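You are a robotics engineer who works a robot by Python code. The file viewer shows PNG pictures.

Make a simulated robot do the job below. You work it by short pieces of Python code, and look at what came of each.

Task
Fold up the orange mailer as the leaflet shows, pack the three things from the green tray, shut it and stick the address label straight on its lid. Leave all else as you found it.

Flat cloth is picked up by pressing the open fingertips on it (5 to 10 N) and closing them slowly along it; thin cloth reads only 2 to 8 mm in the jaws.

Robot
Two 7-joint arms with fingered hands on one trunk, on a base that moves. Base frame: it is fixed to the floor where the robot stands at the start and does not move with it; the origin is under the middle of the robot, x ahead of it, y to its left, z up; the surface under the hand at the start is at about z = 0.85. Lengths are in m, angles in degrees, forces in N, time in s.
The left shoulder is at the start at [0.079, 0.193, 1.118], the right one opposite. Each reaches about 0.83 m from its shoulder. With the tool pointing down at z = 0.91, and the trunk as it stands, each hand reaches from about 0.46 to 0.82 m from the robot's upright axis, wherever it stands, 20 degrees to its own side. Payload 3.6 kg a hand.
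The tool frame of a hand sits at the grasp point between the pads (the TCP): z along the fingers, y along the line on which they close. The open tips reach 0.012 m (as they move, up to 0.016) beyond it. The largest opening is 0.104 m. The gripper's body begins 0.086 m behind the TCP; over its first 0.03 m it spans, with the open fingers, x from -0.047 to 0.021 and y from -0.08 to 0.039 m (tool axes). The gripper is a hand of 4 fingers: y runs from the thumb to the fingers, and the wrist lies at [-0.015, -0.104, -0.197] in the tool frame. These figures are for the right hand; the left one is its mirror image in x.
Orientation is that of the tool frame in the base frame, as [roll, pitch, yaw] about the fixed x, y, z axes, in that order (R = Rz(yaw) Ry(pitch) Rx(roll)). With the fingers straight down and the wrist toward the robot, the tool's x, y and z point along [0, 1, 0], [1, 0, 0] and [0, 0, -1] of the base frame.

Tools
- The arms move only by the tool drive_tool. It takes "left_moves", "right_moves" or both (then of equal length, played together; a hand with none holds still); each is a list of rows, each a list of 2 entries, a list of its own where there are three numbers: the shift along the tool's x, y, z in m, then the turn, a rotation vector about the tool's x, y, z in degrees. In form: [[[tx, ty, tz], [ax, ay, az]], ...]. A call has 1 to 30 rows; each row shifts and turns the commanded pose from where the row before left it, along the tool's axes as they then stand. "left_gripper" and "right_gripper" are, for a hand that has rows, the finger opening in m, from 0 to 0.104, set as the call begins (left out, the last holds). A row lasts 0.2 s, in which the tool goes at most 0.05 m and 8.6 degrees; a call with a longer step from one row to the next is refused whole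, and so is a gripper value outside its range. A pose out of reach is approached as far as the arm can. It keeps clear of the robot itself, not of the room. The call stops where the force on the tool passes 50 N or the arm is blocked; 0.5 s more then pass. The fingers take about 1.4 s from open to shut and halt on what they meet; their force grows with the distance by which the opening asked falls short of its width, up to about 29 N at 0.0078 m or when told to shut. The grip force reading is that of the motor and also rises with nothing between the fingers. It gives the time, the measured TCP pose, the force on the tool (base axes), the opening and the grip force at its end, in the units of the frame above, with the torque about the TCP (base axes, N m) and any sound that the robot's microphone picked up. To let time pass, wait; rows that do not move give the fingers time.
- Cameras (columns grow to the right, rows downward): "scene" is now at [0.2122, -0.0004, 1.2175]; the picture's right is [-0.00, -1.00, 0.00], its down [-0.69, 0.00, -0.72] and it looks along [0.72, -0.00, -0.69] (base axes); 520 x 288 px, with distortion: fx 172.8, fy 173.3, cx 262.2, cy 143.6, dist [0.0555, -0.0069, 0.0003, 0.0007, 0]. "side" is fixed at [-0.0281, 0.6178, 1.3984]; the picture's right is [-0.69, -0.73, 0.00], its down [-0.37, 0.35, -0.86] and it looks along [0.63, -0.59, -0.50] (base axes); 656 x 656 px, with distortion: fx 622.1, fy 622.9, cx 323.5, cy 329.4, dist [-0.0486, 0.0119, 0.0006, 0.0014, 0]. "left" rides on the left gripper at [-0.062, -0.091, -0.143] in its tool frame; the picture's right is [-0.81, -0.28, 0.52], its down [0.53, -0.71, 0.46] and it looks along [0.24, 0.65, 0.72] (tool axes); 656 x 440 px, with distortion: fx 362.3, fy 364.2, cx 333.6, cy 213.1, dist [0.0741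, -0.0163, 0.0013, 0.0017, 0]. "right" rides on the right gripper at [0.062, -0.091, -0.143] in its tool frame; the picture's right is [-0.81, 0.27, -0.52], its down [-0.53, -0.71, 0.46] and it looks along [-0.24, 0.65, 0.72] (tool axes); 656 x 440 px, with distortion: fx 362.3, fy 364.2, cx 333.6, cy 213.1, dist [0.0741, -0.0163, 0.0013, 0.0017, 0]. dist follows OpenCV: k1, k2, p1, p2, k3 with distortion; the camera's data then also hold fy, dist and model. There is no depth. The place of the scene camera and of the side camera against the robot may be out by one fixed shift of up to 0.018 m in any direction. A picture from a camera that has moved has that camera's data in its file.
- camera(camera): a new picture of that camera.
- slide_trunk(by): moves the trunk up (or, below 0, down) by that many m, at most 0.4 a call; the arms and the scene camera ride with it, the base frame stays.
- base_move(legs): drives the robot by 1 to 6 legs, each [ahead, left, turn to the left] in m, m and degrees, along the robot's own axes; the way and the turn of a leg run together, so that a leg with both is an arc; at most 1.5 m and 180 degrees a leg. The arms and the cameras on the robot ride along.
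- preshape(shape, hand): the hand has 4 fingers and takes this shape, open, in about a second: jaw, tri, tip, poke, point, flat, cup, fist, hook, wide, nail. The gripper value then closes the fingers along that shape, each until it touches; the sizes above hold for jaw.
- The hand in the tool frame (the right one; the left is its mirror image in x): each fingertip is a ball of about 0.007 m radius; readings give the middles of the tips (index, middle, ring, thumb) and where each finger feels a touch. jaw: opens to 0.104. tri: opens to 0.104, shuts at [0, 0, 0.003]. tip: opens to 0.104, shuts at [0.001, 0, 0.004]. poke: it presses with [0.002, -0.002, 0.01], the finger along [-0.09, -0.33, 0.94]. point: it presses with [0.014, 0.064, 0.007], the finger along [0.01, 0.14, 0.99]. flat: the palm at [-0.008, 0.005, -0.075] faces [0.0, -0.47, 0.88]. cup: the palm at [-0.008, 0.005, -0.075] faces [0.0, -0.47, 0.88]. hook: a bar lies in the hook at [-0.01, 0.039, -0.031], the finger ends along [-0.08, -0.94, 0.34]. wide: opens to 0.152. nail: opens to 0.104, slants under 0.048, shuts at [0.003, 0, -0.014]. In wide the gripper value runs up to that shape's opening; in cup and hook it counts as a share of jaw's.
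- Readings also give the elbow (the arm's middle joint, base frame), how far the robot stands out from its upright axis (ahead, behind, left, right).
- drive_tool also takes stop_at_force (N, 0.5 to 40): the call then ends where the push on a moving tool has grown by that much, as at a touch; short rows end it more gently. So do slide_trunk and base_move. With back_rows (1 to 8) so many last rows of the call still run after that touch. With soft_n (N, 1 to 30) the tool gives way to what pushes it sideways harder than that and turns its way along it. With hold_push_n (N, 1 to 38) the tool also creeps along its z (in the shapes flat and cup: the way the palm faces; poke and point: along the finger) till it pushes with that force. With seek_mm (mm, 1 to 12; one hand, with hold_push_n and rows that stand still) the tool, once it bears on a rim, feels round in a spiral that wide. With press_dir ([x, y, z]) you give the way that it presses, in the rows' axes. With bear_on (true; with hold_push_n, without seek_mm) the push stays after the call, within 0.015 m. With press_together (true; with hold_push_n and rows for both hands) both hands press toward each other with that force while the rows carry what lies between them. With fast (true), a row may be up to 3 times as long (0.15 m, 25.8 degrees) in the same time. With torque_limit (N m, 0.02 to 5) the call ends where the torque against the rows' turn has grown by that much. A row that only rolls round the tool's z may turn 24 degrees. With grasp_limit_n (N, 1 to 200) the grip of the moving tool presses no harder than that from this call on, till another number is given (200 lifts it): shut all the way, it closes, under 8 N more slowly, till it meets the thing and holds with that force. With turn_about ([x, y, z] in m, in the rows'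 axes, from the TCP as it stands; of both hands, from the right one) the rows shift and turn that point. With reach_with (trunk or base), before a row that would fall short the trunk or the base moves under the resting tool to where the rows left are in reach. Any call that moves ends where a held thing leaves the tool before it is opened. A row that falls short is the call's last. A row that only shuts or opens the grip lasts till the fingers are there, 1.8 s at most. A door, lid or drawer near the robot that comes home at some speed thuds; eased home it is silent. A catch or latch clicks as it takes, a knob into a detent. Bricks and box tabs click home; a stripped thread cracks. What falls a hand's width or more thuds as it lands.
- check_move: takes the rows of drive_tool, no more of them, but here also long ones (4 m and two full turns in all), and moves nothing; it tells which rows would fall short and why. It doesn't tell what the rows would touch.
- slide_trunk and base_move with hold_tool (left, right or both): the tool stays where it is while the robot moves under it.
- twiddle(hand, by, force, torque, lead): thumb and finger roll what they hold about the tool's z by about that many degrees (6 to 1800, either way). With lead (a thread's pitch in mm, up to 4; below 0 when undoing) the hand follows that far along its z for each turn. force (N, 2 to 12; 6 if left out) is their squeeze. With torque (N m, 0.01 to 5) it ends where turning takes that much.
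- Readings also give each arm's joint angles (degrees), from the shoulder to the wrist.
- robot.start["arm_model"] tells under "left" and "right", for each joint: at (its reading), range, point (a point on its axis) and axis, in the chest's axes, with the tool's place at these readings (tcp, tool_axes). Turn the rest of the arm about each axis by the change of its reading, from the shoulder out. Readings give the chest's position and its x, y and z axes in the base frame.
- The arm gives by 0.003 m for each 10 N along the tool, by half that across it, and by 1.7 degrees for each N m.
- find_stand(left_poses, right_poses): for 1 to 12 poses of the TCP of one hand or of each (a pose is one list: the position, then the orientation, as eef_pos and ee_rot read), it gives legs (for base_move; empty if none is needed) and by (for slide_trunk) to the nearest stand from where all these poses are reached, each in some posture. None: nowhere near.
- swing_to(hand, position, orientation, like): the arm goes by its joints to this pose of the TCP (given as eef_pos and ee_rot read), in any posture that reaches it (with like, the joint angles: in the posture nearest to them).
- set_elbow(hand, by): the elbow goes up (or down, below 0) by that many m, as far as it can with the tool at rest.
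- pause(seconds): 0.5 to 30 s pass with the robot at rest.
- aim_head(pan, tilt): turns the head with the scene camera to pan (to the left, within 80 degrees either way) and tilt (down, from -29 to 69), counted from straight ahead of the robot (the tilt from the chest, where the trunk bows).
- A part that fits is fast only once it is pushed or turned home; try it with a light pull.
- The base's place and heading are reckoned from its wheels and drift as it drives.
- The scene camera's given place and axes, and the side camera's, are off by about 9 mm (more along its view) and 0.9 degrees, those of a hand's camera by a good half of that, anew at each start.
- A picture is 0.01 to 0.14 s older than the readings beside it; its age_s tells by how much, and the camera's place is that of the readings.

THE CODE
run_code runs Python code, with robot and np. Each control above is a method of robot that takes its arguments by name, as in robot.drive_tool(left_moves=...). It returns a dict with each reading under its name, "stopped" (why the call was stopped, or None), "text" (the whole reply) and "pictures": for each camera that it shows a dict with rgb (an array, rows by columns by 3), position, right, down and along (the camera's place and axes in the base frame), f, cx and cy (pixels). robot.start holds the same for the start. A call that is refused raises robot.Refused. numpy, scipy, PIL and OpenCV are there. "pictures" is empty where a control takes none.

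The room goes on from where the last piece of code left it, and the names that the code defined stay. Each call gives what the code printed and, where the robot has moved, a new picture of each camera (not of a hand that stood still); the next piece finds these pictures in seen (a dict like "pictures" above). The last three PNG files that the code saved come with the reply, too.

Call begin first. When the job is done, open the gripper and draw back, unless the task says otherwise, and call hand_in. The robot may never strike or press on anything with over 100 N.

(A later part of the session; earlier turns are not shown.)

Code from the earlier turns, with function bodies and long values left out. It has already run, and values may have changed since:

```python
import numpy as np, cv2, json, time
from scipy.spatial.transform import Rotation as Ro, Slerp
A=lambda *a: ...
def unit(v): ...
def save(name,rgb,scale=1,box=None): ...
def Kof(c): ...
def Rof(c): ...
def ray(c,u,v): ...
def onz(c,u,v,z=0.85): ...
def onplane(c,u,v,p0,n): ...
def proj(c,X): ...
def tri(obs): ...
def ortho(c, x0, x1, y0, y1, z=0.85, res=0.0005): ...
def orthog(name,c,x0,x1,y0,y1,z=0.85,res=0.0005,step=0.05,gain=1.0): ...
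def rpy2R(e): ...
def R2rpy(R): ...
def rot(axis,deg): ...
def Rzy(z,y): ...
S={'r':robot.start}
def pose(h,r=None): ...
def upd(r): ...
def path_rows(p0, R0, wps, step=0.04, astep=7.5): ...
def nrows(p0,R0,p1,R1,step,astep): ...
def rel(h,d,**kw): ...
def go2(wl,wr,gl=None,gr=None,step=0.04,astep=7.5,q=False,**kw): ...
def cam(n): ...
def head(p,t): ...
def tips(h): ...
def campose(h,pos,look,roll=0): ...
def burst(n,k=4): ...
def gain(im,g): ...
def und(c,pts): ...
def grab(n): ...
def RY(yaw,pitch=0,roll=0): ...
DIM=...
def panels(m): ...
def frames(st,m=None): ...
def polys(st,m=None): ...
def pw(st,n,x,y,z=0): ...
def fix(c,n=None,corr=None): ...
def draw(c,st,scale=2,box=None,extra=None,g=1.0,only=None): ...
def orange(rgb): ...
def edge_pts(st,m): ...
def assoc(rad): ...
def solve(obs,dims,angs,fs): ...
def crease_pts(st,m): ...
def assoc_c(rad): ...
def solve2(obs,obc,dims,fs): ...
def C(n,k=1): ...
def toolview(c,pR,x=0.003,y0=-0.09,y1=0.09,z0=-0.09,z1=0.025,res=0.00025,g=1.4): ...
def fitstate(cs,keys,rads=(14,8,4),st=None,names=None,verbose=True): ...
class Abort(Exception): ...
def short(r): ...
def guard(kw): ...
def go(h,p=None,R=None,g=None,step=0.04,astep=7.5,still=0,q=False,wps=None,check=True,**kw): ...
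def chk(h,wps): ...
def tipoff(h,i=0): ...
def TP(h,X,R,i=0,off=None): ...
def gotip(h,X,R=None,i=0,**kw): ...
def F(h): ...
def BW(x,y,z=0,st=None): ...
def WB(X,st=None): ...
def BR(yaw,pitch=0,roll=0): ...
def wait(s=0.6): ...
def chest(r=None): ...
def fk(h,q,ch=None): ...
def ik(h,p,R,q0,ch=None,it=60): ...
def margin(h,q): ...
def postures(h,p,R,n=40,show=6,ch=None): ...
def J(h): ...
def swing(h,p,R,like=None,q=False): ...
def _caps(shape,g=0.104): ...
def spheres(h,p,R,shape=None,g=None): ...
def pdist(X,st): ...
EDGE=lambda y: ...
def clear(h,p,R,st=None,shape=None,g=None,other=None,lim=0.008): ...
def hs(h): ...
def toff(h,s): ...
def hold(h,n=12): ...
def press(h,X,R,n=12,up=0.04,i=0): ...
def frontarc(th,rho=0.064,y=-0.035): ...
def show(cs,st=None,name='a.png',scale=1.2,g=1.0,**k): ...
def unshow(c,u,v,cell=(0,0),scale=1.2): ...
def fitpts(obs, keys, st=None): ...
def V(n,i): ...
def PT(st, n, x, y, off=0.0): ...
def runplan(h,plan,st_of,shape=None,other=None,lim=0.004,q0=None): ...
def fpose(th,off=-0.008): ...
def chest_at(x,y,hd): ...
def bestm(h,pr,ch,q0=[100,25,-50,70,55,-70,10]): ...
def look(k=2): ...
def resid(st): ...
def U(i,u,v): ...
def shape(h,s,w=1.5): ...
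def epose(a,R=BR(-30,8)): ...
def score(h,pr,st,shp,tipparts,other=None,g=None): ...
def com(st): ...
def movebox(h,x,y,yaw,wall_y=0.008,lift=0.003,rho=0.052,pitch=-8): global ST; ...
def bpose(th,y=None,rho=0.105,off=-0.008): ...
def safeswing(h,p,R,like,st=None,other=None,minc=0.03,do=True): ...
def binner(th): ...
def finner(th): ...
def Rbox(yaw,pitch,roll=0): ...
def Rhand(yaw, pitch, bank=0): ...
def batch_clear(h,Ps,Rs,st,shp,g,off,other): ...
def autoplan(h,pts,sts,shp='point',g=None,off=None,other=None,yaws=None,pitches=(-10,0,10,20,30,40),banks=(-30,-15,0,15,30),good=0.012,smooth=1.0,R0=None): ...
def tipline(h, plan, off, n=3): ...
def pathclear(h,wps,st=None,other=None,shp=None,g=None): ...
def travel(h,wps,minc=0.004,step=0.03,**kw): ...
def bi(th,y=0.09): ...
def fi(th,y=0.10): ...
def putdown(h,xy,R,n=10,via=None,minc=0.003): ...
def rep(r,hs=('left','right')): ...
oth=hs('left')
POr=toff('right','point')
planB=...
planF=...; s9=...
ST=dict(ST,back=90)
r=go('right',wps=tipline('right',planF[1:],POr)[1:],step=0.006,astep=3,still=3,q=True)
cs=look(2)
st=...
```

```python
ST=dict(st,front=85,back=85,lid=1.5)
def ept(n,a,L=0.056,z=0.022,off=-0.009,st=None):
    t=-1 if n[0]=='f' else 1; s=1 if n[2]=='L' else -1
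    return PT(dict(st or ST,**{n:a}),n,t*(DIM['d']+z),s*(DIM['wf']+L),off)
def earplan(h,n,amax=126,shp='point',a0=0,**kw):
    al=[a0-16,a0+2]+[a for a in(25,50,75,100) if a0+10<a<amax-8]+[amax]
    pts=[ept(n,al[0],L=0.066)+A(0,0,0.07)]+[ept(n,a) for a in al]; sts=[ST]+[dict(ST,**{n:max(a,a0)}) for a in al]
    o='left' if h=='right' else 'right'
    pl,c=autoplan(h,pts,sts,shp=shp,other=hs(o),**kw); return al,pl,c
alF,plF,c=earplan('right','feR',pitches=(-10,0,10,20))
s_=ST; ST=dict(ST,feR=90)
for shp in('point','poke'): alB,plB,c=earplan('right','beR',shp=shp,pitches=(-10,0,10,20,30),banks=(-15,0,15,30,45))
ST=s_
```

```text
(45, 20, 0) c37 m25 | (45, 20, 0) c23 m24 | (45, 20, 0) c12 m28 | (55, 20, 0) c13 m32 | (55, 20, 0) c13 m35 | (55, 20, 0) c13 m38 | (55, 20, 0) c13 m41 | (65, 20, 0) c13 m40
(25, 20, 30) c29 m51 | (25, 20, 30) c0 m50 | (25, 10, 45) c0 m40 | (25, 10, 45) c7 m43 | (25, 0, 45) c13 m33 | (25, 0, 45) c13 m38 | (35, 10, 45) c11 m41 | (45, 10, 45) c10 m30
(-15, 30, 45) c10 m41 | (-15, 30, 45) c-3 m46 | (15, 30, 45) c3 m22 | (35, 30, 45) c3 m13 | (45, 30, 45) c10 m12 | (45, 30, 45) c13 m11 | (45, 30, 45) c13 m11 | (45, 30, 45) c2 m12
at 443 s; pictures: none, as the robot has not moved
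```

```python
def Rinterp(al,Rs,a):
    return Slerp(al,Ro.from_matrix(np.array(Rs)))(np.clip(a,al[0],al[-1])).as_matrix()
def doear(h,n,al,pl,via,shp='point',back_to=78):
    off=toff(h,shp); Rs=[p[1] for p in pl[1:]]
    travel(h,via+[pl[0],pl[1]])
    def P_(a,**k): R=Rinterp(al,Rs,a); return (ept(n,a,**k)-R@off,R)
    prev=al[0]
    for b in al[2:]:
        r=go(h,wps=[P_(a) for a in np.linspace(prev,b,5)[1:]],step=0.007,astep=3,still=2,q=True); prev=b
        f=A(r.get(h+'_mean force',r[h+'_wrist_force'])); print(b,f.round(1),end='; ')
        if np.linalg.norm(f)>6: print('HIGH'); return False
    wait(1.0)
    go(h,wps=[P_(a) for a in np.linspace(prev,back_to,7)[1:]],step=0.008,astep=3,q=True)
    p,R=pose(h); go(h,p+rot([0,0,1],ST['yaw'])@A(0,0.03*(1 if h=='left' else -1),0.08),R,step=0.02,q=True); print()
    return True
doear('right','feR',alF,plF,[])
go('right',[0.43,-0.09,1.06],RY(50,-5),q=True)
cs=look(2); show(cs,dict(ST,feR=90))
```

```text
25 [-0.8 -0.6 -0.3]; 50 [-0.5 -1.5  0.1]; 75 [-0.9 -2.5  0.3]; 100 [-0.2 -5.8  2.5]; HIGH
at 456 s; pictures: scene, right, side, a.png
```

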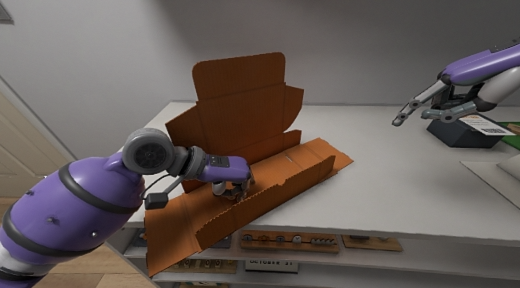

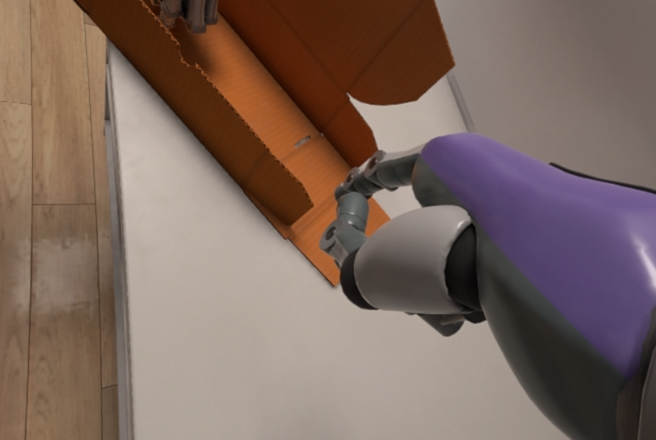

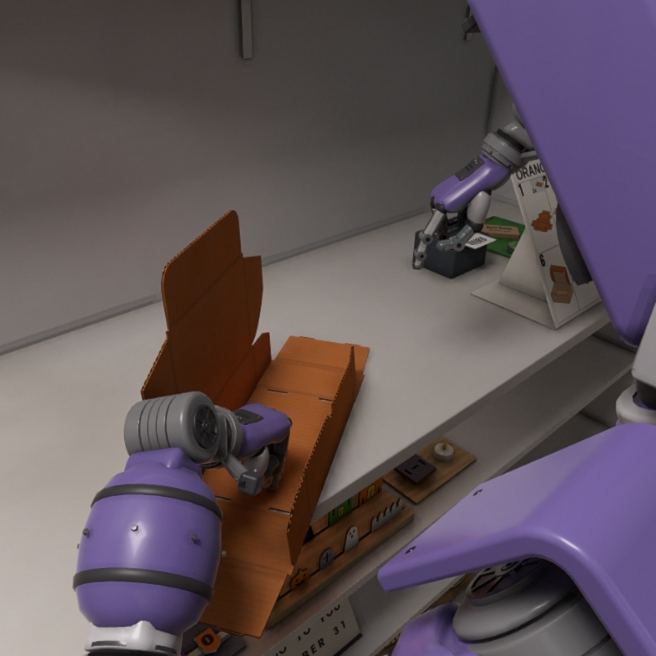

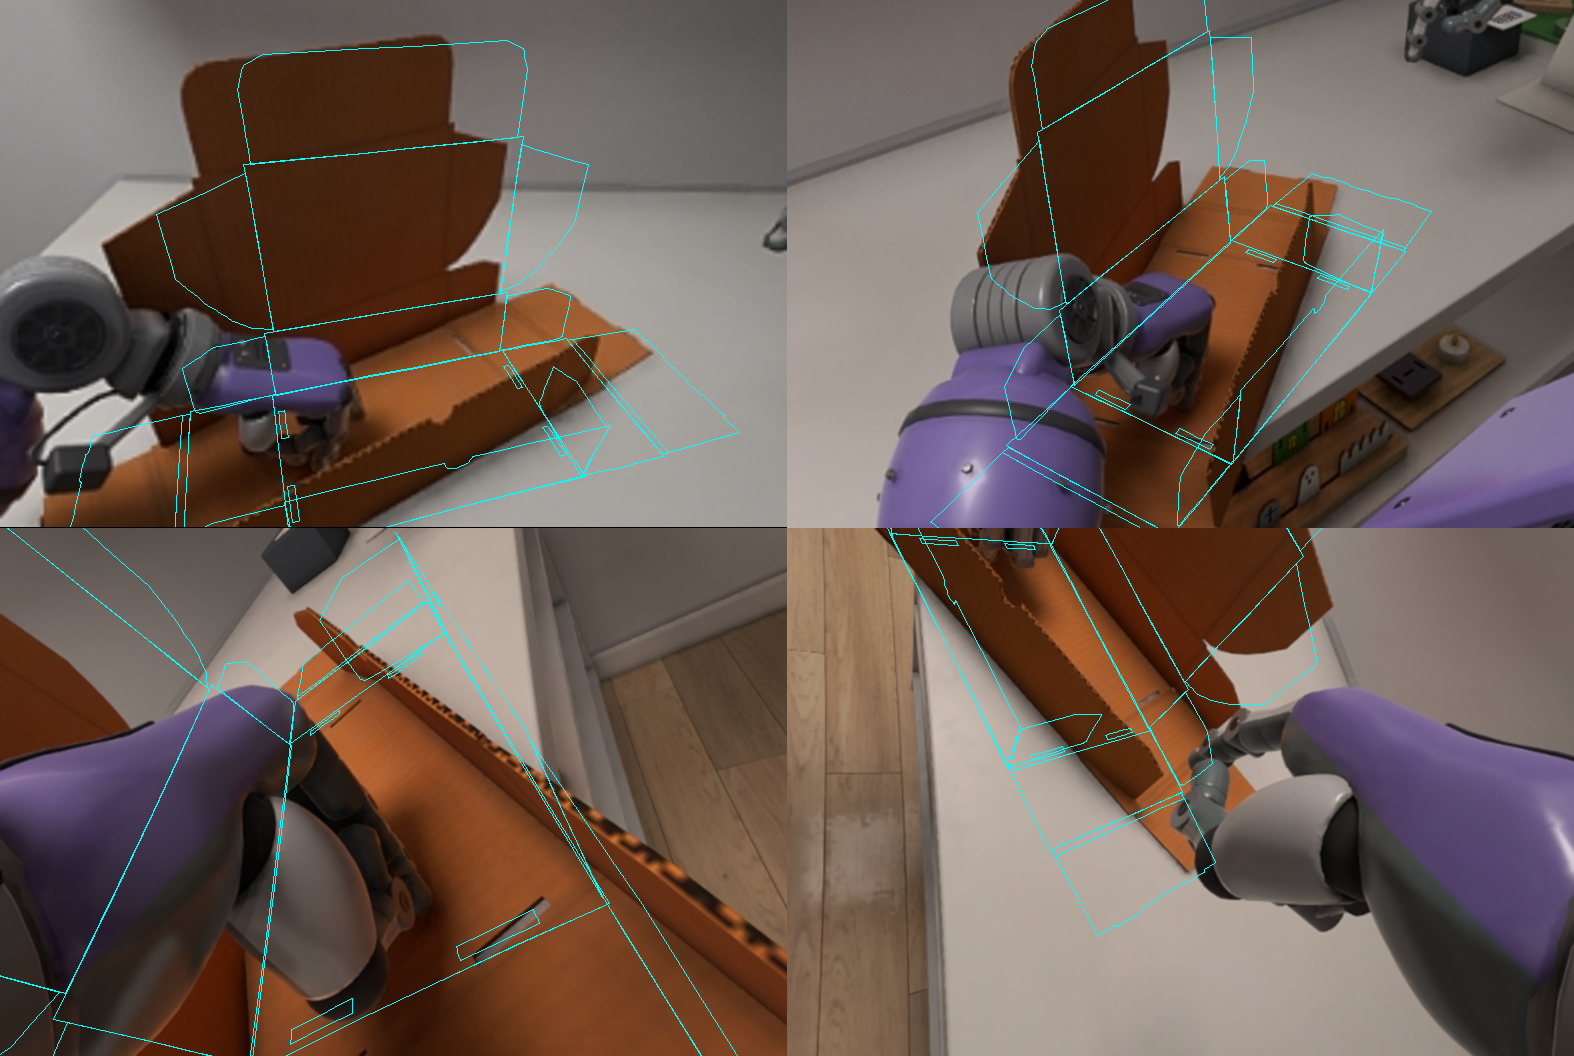

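```python
pv=BW(-0.014,0.0795); y2=33
c0=pv-rot([0,0,1],y2)@A(-0.014,0.0795,0)
st=fitstate([cs[0],cs[1],cs[3]],['x','y','yaw','back','lid'],st=dict(ST,x=c0[0],y=c0[1],yaw=y2,front=92),names=['wing','tuck','be','in','slot'],rads=(20,10,4))
ST=st; show(cs,st)
STs=dict(ST)
for yw in(0,-12):
    ST=dict(STs,x=0.47,y=0.2,yaw=yw,feR=90)
    al=[-16,2,25,50,75,100,126]
    pts=[ept('beR',al[0],L=0.066)+A(0,0,0.0)]+[ept('beR',a) for a in al]; sts=[ST]+[dict(ST,beR=max(a,0)) for a in al]
    autoplan('right',pts,sts,pitches=(0,10,20),banks=(-15,0,15,30))
ST=STs
```

```text
fit {'x': 0.4822, 'y': 0.2102, 'yaw': 31.6, 'back': 87.4, 'lid': 0.7} med 0.46 n 174
(75, 10, 0) c13 m38 | (75, 20, 0) c6 m39 | (55, 10, 30) c6 m37 | (55, 10, 30) c10 m37 | (55, 10, 30) c13 m37 | (55, 10, 30) c13 m38 | (55, 10, 30) c13 m40 | (65, 10, 30) c13 m39
(75, 20, 15) c18 m31 | (85, 20, 15) c15 m33 | (85, 20, 15) c9 m32 | (75, 20, 15) c12 m31 | (75, 20, 15) c13 m31 | (75, 20, 15) c13 m33 | (75, 20, 15) c13 m36 | (75, 20, 15) c12 m39
at 456 s; pictures: a.png
```

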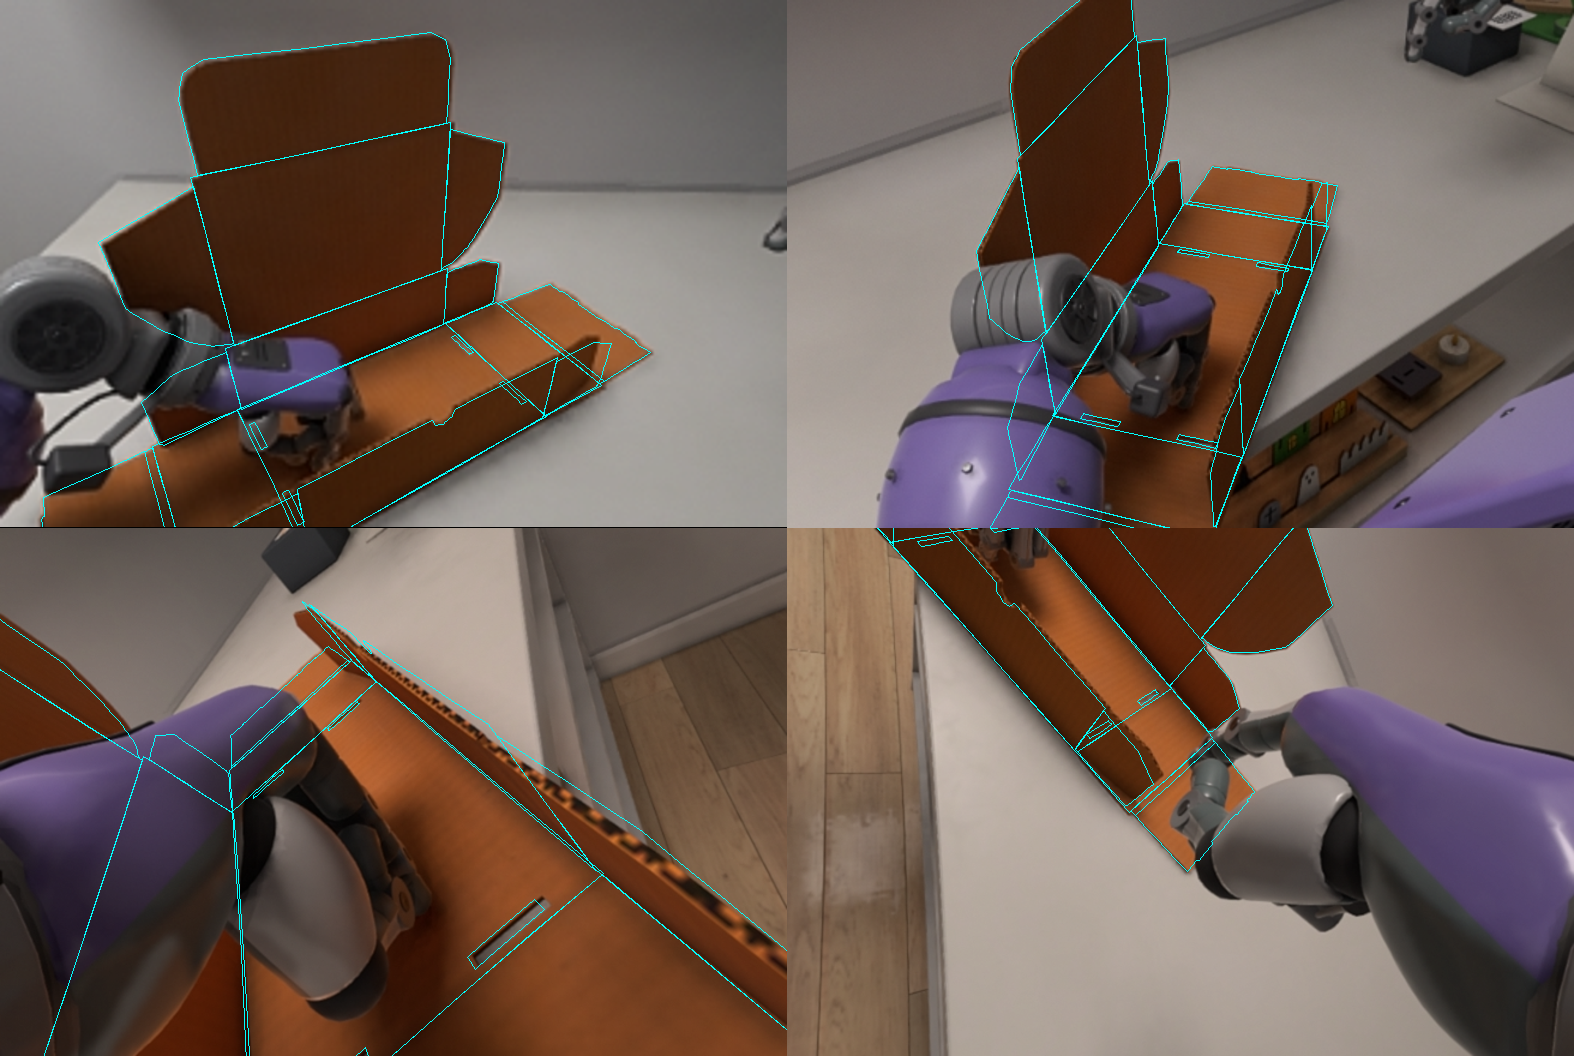

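```python
ST=dict(ST,front=97,feR=10,feL=0)
rel('left',[0,0,0.014],step=0.005,q=True)
R=pose('left')[1]
travel('left',[TP('left',BW(-0.012,0.15,0.07),R),TP('left',BW(-0.01,0.24,0.15),R)],minc=-0.002)
go('left',[0.42,0.52,1.06],RY(-45,0),q=True)
shape('right','jaw')
cs=look(1); st=fitstate([cs[0],cs[1],cs[3]],['x','y','yaw','back','lid'],names=['wing','tuck','be','in','slot'],rads=(8,4)); ST=st
pg=PT(ST,'front',-DIM['d']-0.052,0.008)
print(pathclear('right',[(pg+A(0,-0.12,0.1),BR(4,-8)),(pg+A(0,0,0.075),BR(4,-8))],g=0.035))
go('right',pg+A(0,-0.12,0.1),BR(4,-8),g=0.035,q=True)
movebox('right',0.467,0.2,0)
go('right',wps=[(A(0.38,0.05,1.02),RY(20,-5)),(A(0.43,-0.09,1.06),RY(50,-5))],q=True)
shape('right','point')
cs=look(2); st=fitstate([cs[0],cs[2],cs[3]],['x','y','yaw','back','lid'],names=['wing','tuck','be','in','slot'],rads=(16,8,4)); show(cs,st)
```

```text
fit {'x': 0.4817, 'y': 0.2101, 'yaw': 31.6, 'back': 87.8, 'lid': 0.0} med 0.52 n 217
0.041592378210740445
  right [0.3973, 0.2091, 0.9008] [-172.1, -0.1, 94.1] F [0.5, -0.9, 0.6] w 0.0002 g 15.6 [[0.0073, -0.0001, 0.0045], [-0.0112, -0.0023, 0.0014], [-0.0278, -0.0041, -0.0002], [-0.0004, -0.0045, 0.0029]]
fit {'x': 0.4666, 'y': 0.1987, 'yaw': -1.6, 'back': 88.4, 'lid': 0.3} med 0.28 n 201
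at 484 s; pictures: scene, right, left, side, a.png
```

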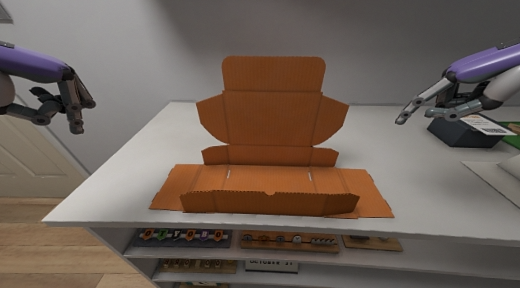

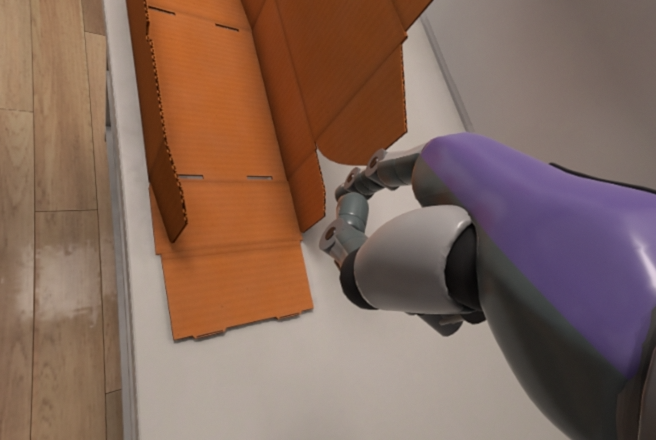

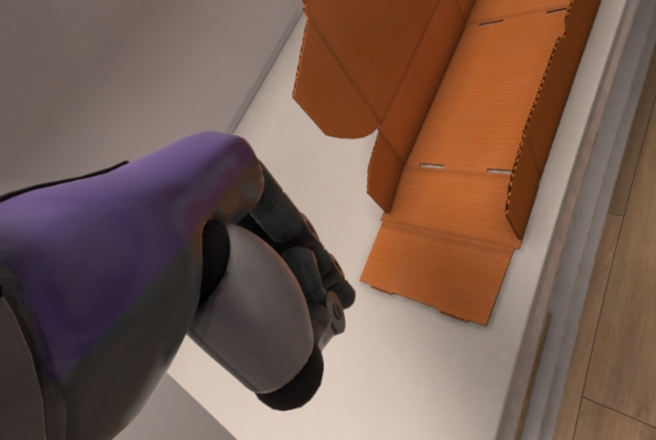

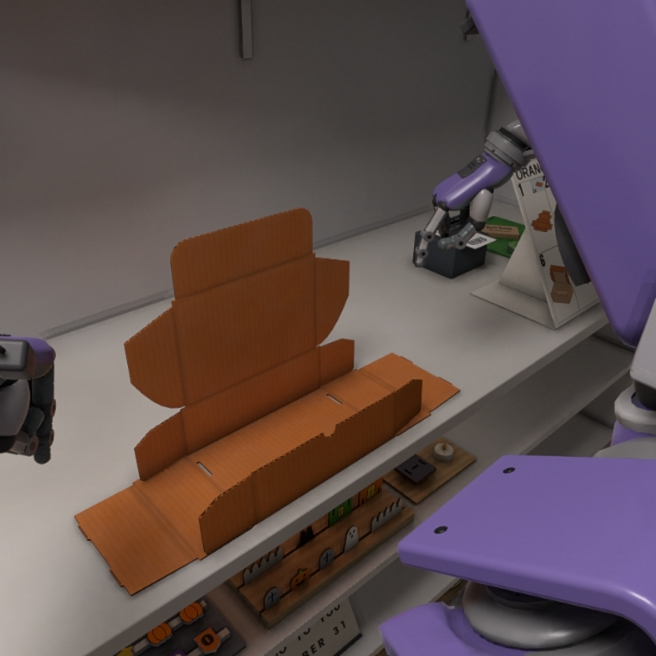

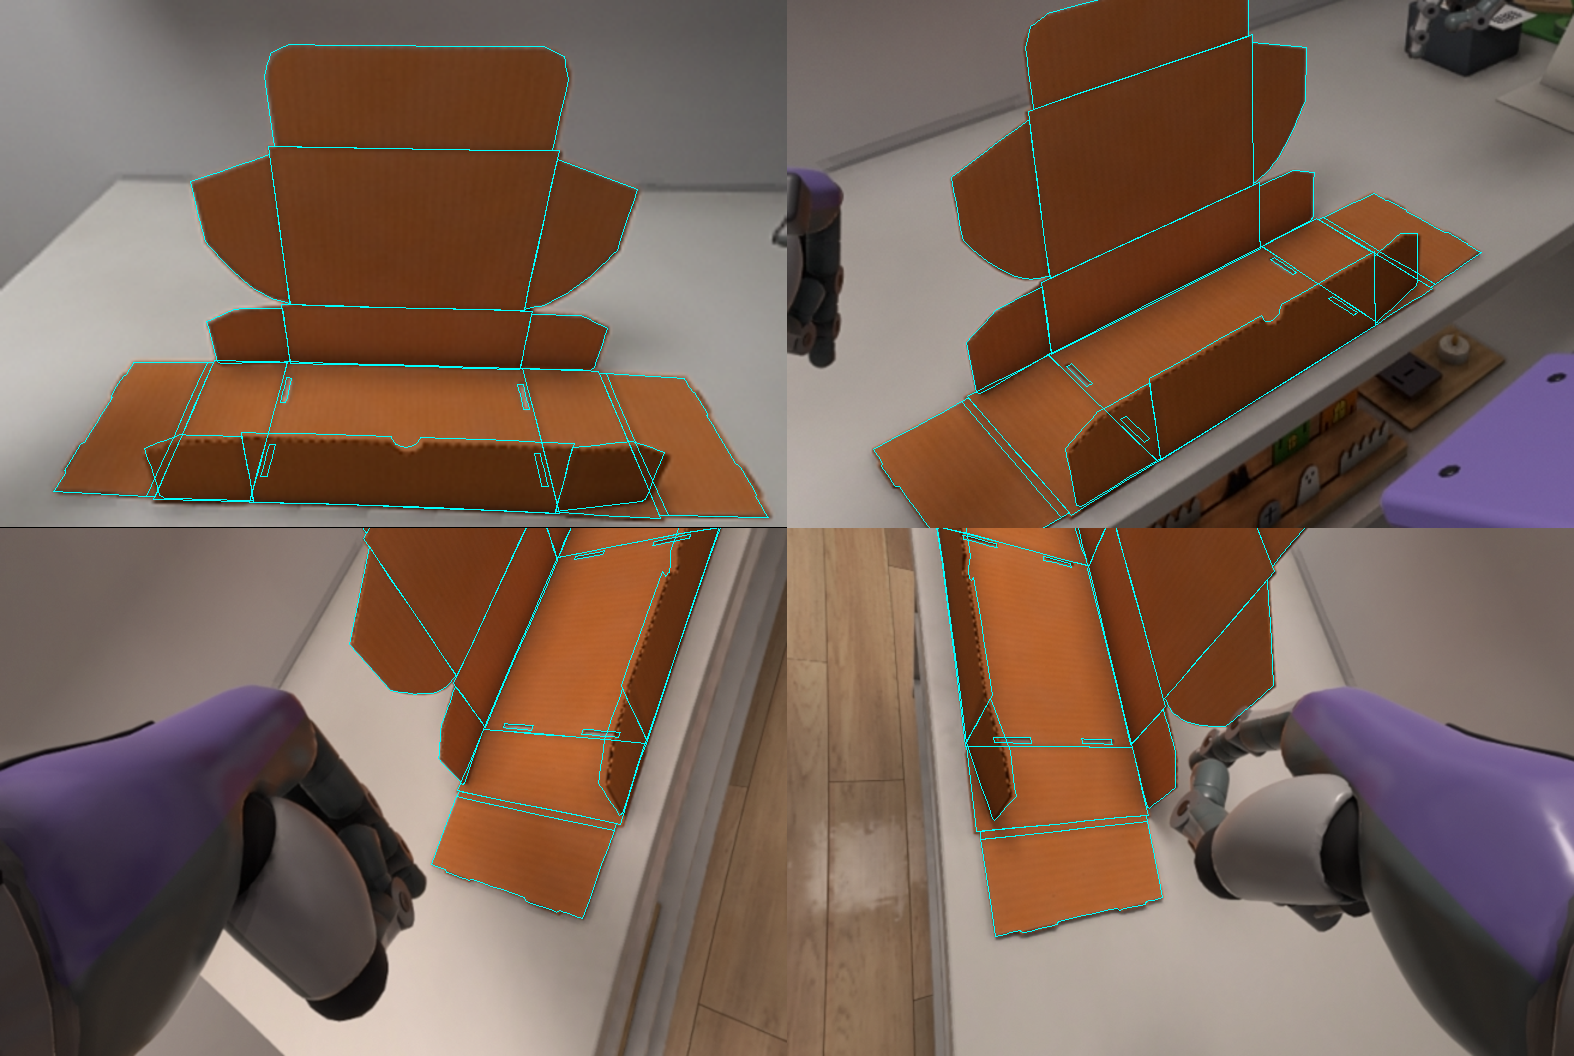

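```python
ST=dict(st,front=94)
putdown('left',(-0.005,0.02),Rhand(-80,14),30,via=[(-0.005,0.27,0.15),(-0.005,0.13,0.06)]); hold('left',30)
oth=hs('left')
planF,c=autoplan('right',[fi(125,-0.095)+A(0,0,0.06),fi(120,-0.095),fi(94,-0.095),fi(80,-0.095)],[ST,ST,ST,dict(ST,front=80)],other=oth,R0=pose('right')[1],yaws=range(35,126,10))
travel('right',[planF[0],planF[1]])
r=go('right',wps=tipline('right',planF[1:],POr)[1:],step=0.006,astep=3,still=3,q=True); print(r['right_mean force'],r.get('right_touch'))
ST=dict(ST,front=80)
go('right',wps=[planF[2],planF[1],planF[0]],step=0.015,q=True)
planB,c=autoplan('right',[bi(130,-0.095)+A(0,0,0.07),bi(115,-0.095),bi(88,-0.095),bi(82,-0.095)],[ST,ST,ST,dict(ST,back=82)],other=oth,R0=pose('right')[1])
travel('right',[planB[0],planB[1]])
r=go('right',wps=tipline('right',planB[1:],POr)[1:],step=0.006,astep=3,still=3,q=True); print(r['right_mean force'],r.get('right_touch'))
ST=dict(ST,back=81)
go('right',wps=[planB[2],planB[1],planB[0]],step=0.015,q=True)
go('right',[0.43,-0.09,1.06],RY(50,-5),q=True)
cs=look(2); st=fitstate([cs[0],cs[1],cs[3]],['x','y','yaw','back','lid'],names=['wing','tuck','be','in','slot'],rads=(10,6,3)); show(cs,st); ST=st
alF,plF,c=earplan('right','feR',a0=8,pitches=(-10,0,10,20))
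```

```text
t 489.5 STOP: stopped in row 7 (left hand): the force on the tool changed by as much as was asked; the commanded p
  left [0.4642, 0.22, 0.8631] [166.0, 0.0, 8.4] F [0.0, -0.5, 0.1] w 0.0 g 0.1 
hold left [-2.7  2.7 30.3] [-0.0058  0.0212  0.0077]
  left [0.4639, 0.22, 0.8615] [164.9, -0.4, 8.5] F [-3.9, 5.1, 28.7] w 0.0 g 0.1 [[-0.0054, 0.0025, 0.0105], None, None, None]
(55, -10, 0) c52 m27 | (65, -10, 15) c14 m36 | (65, -10, 15) c9 m37 | (65, -10, 15) c12 m33
[0.81, 0.1, -0.29] [[0.0201, 0.0609, 0.0015], None, None, None]
(45, 0, 0) c31 m31 | (35, 10, 0) c38 m22 | (35, 10, 0) c12 m28 | (35, 10, 0) c12 m30
[-0.55, 0.18, 0.22] [[0.0103, 0.0691, 0.0049], None, None, None]
fit {'x': 0.466, 'y': 0.1977, 'yaw': -1.6, 'back': 84.6, 'lid': 0.6} med 0.49 n 184
(65, 20, -15) c34 m15 | (65, 20, -15) c24 m18 | (65, 20, -15) c12 m21 | (65, 20, -15) c13 m23 | (65, 20, -15) c13 m26 | (65, 20, -15) c13 m26 | (65, 20, -15) c13 m25 | (65, 20, -15) c11 m22
at 509 s; pictures: scene, right, left, side, a.png
```

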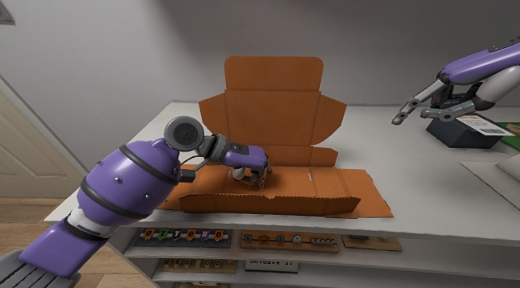

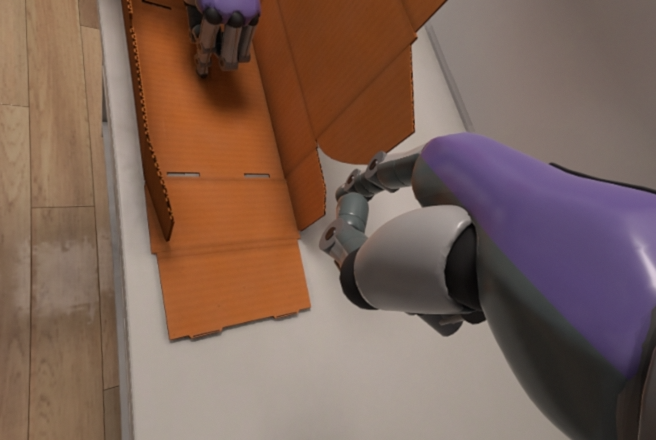

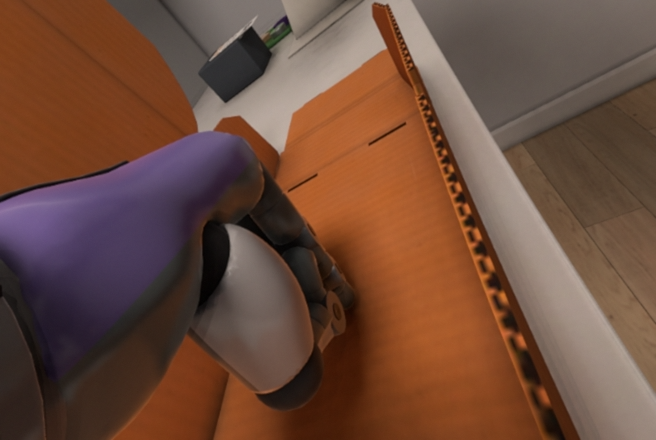

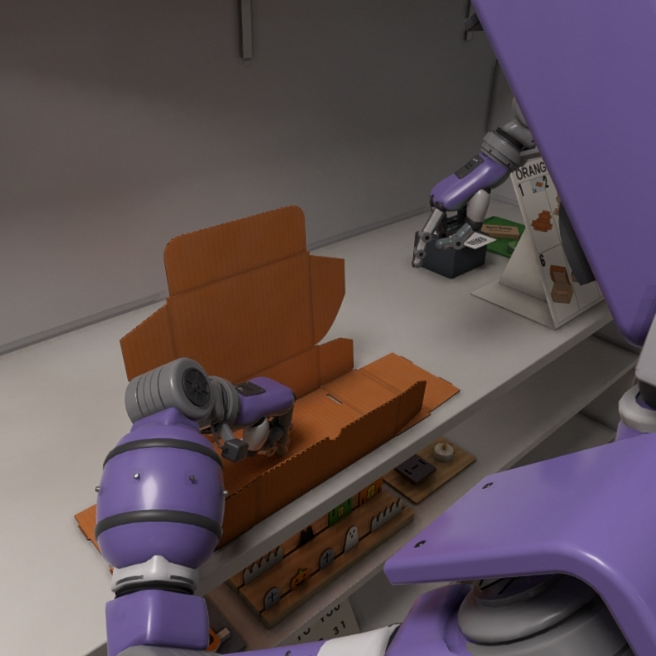

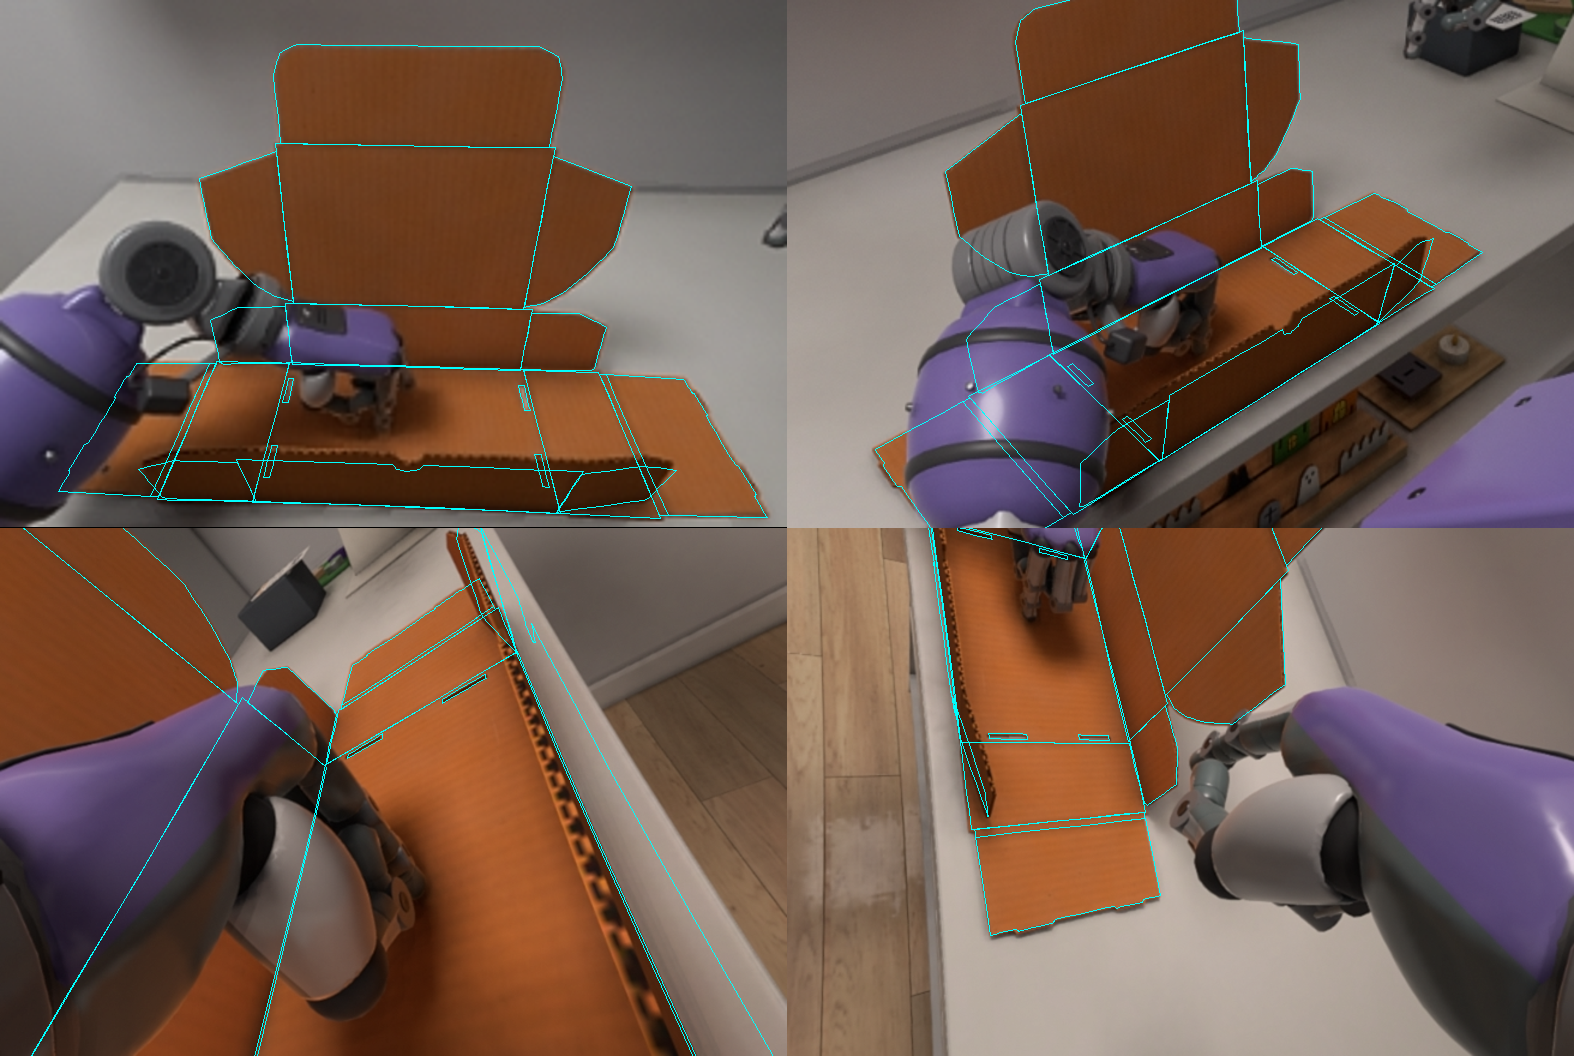

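```python
ST=dict(ST,front=87)
class Ear:
    def __init__(s,h,n,al,pl,shp='point'): s.h,s.n,s.al,s.pl=h,n,al,pl; s.off=toff(h,shp); s.Rs=[p[1] for p in pl[1:]]; s.a=al[0]
    def P(s,a,**k): R=Rinterp(s.al,s.Rs,a); return (ept(s.n,a,**k)-R@s.off,R)
    def start(s,via=[]): travel(s.h,via+[s.pl[0],s.P(s.al[0])])
    def to(s,bs,lim=5):
        for b in bs:
            r=go(s.h,wps=[s.P(a) for a in np.linspace(s.a,b,5)[1:]],step=0.007,astep=3,still=3,q=True); s.a=b
            f=A(r[s.h+'_mean force']); print(b,f.round(1),end='; ')
            if np.linalg.norm(f)>lim: raise Abort('high force')
        print()
    def leave(s,b=76):
        go(s.h,wps=[s.P(a) for a in np.linspace(s.a,b,7)[1:]],step=0.008,astep=3,q=True)
        p,R=pose(s.h); sg=1 if s.h=='left' else -1
        go(s.h,wps=[(p+rot([0,0,1],ST['yaw'])@A(0,0.05*sg,0.015),R),(p+rot([0,0,1],ST['yaw'])@A(-0.01,0.11*sg,0.10),R)],step=0.02,q=True)
E=Ear('right','feR',alF,plF); E.start(); E.to([15,30,45,60])
cs=look(1); show(cs,dict(ST,feR=60))
```

```text
15 [-0.4  0.2 -0.2]; 30 [-1.  -0.1  0.1]; 45 [-2.1 -0.8  0. ]; 60 [-0.7 -1.7  0.7];
at 518 s; pictures: scene, right, side, a.png
```

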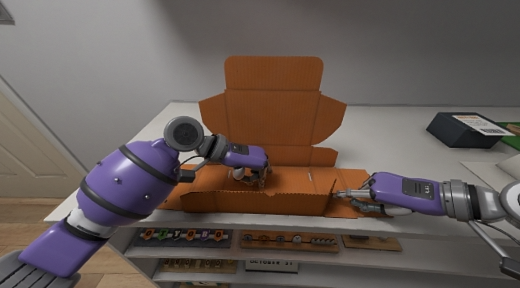

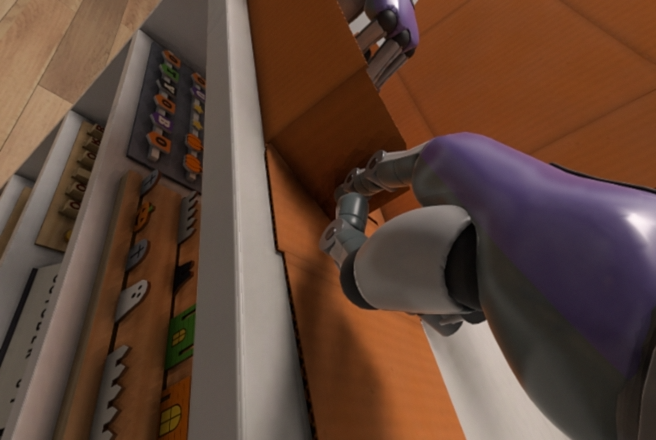

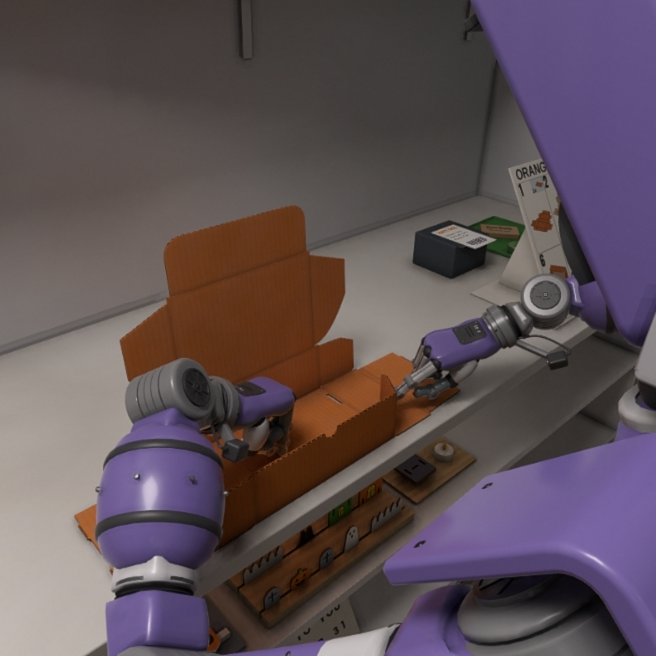

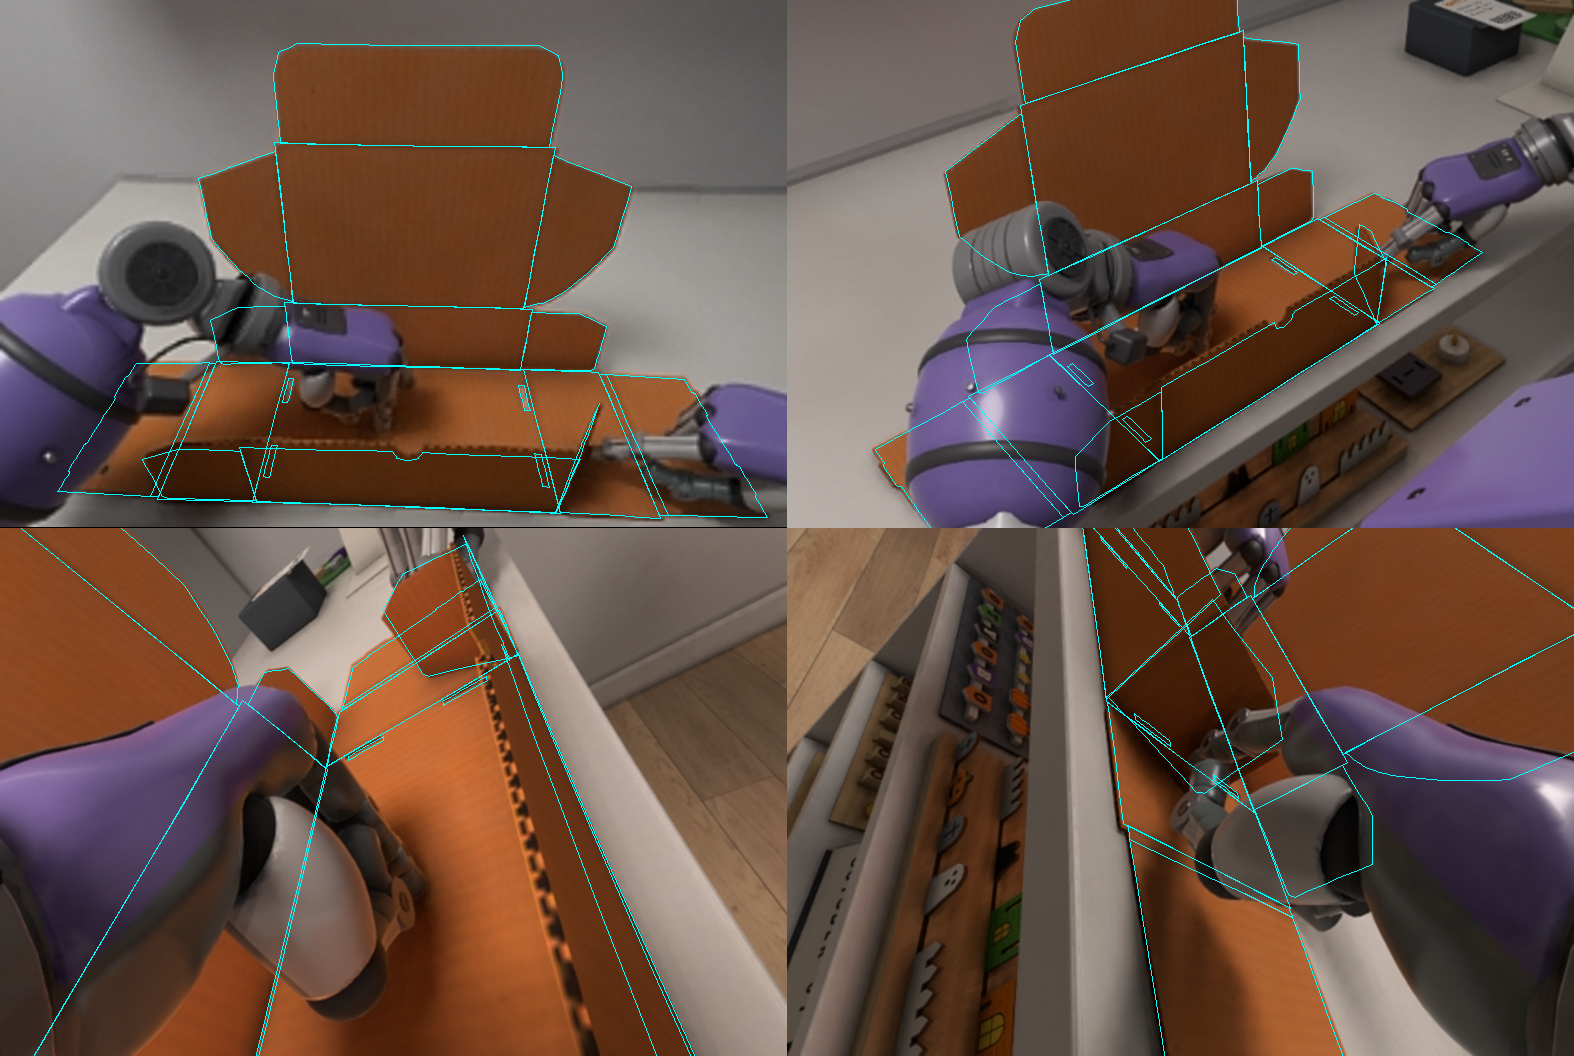

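```python
ST=dict(ST,front=91)
E.to([75,90,105,116,126]); wait(1.0); E.leave()
go('right',[0.47,-0.10,1.05],RY(55,-5),q=True)
cs=look(2); show(cs,dict(ST,feR=90))
ST=dict(ST,feR=90)
def earplan(h,n,amax=126,shp='point',a0=0,side=False,**kw):
    al=[a0-16,a0+2]+[a for a in(25,50,75,100) if a0+10<a<amax-8]+[amax]
    first=ept(n,al[0],L=0.12)+A(0,0,0.02) if side else ept(n,al[0],L=0.066)+A(0,0,0.07)
    pts=[first]+[ept(n,a,L=0.058) for a in al]; sts=[ST]+[dict(ST,**{n:max(a,a0)}) for a in al]
    o='left' if h=='right' else 'right'
    pl,c=autoplan(h,pts,sts,shp=shp,other=hs(o),**kw); return al,pl,c
alB,plB,c=earplan('right','beR',side=True,pitches=(0,10,20),banks=(-15,0,15,30))
```

```text
75 [-0.5 -1.1 -0.3]; 90 [-0.  -1.2 -0.4]; 105 [ 0.5 -0.5 -0. ]; 116 [ 0.2 -0.5 -0.5]; 126 [ 0.6 -1.   0.2]; 
(45, 10, 30) c36 m40 | (55, 10, 30) c5 m37 | (55, 10, 30) c5 m39 | (55, 10, 30) c12 m39 | (55, 10, 30) c13 m39 | (55, 10, 30) c13 m40 | (55, 10, 30) c13 m42 | (65, 10, 30) c13 m42
at 535 s; pictures: scene, right, side, a.png
```

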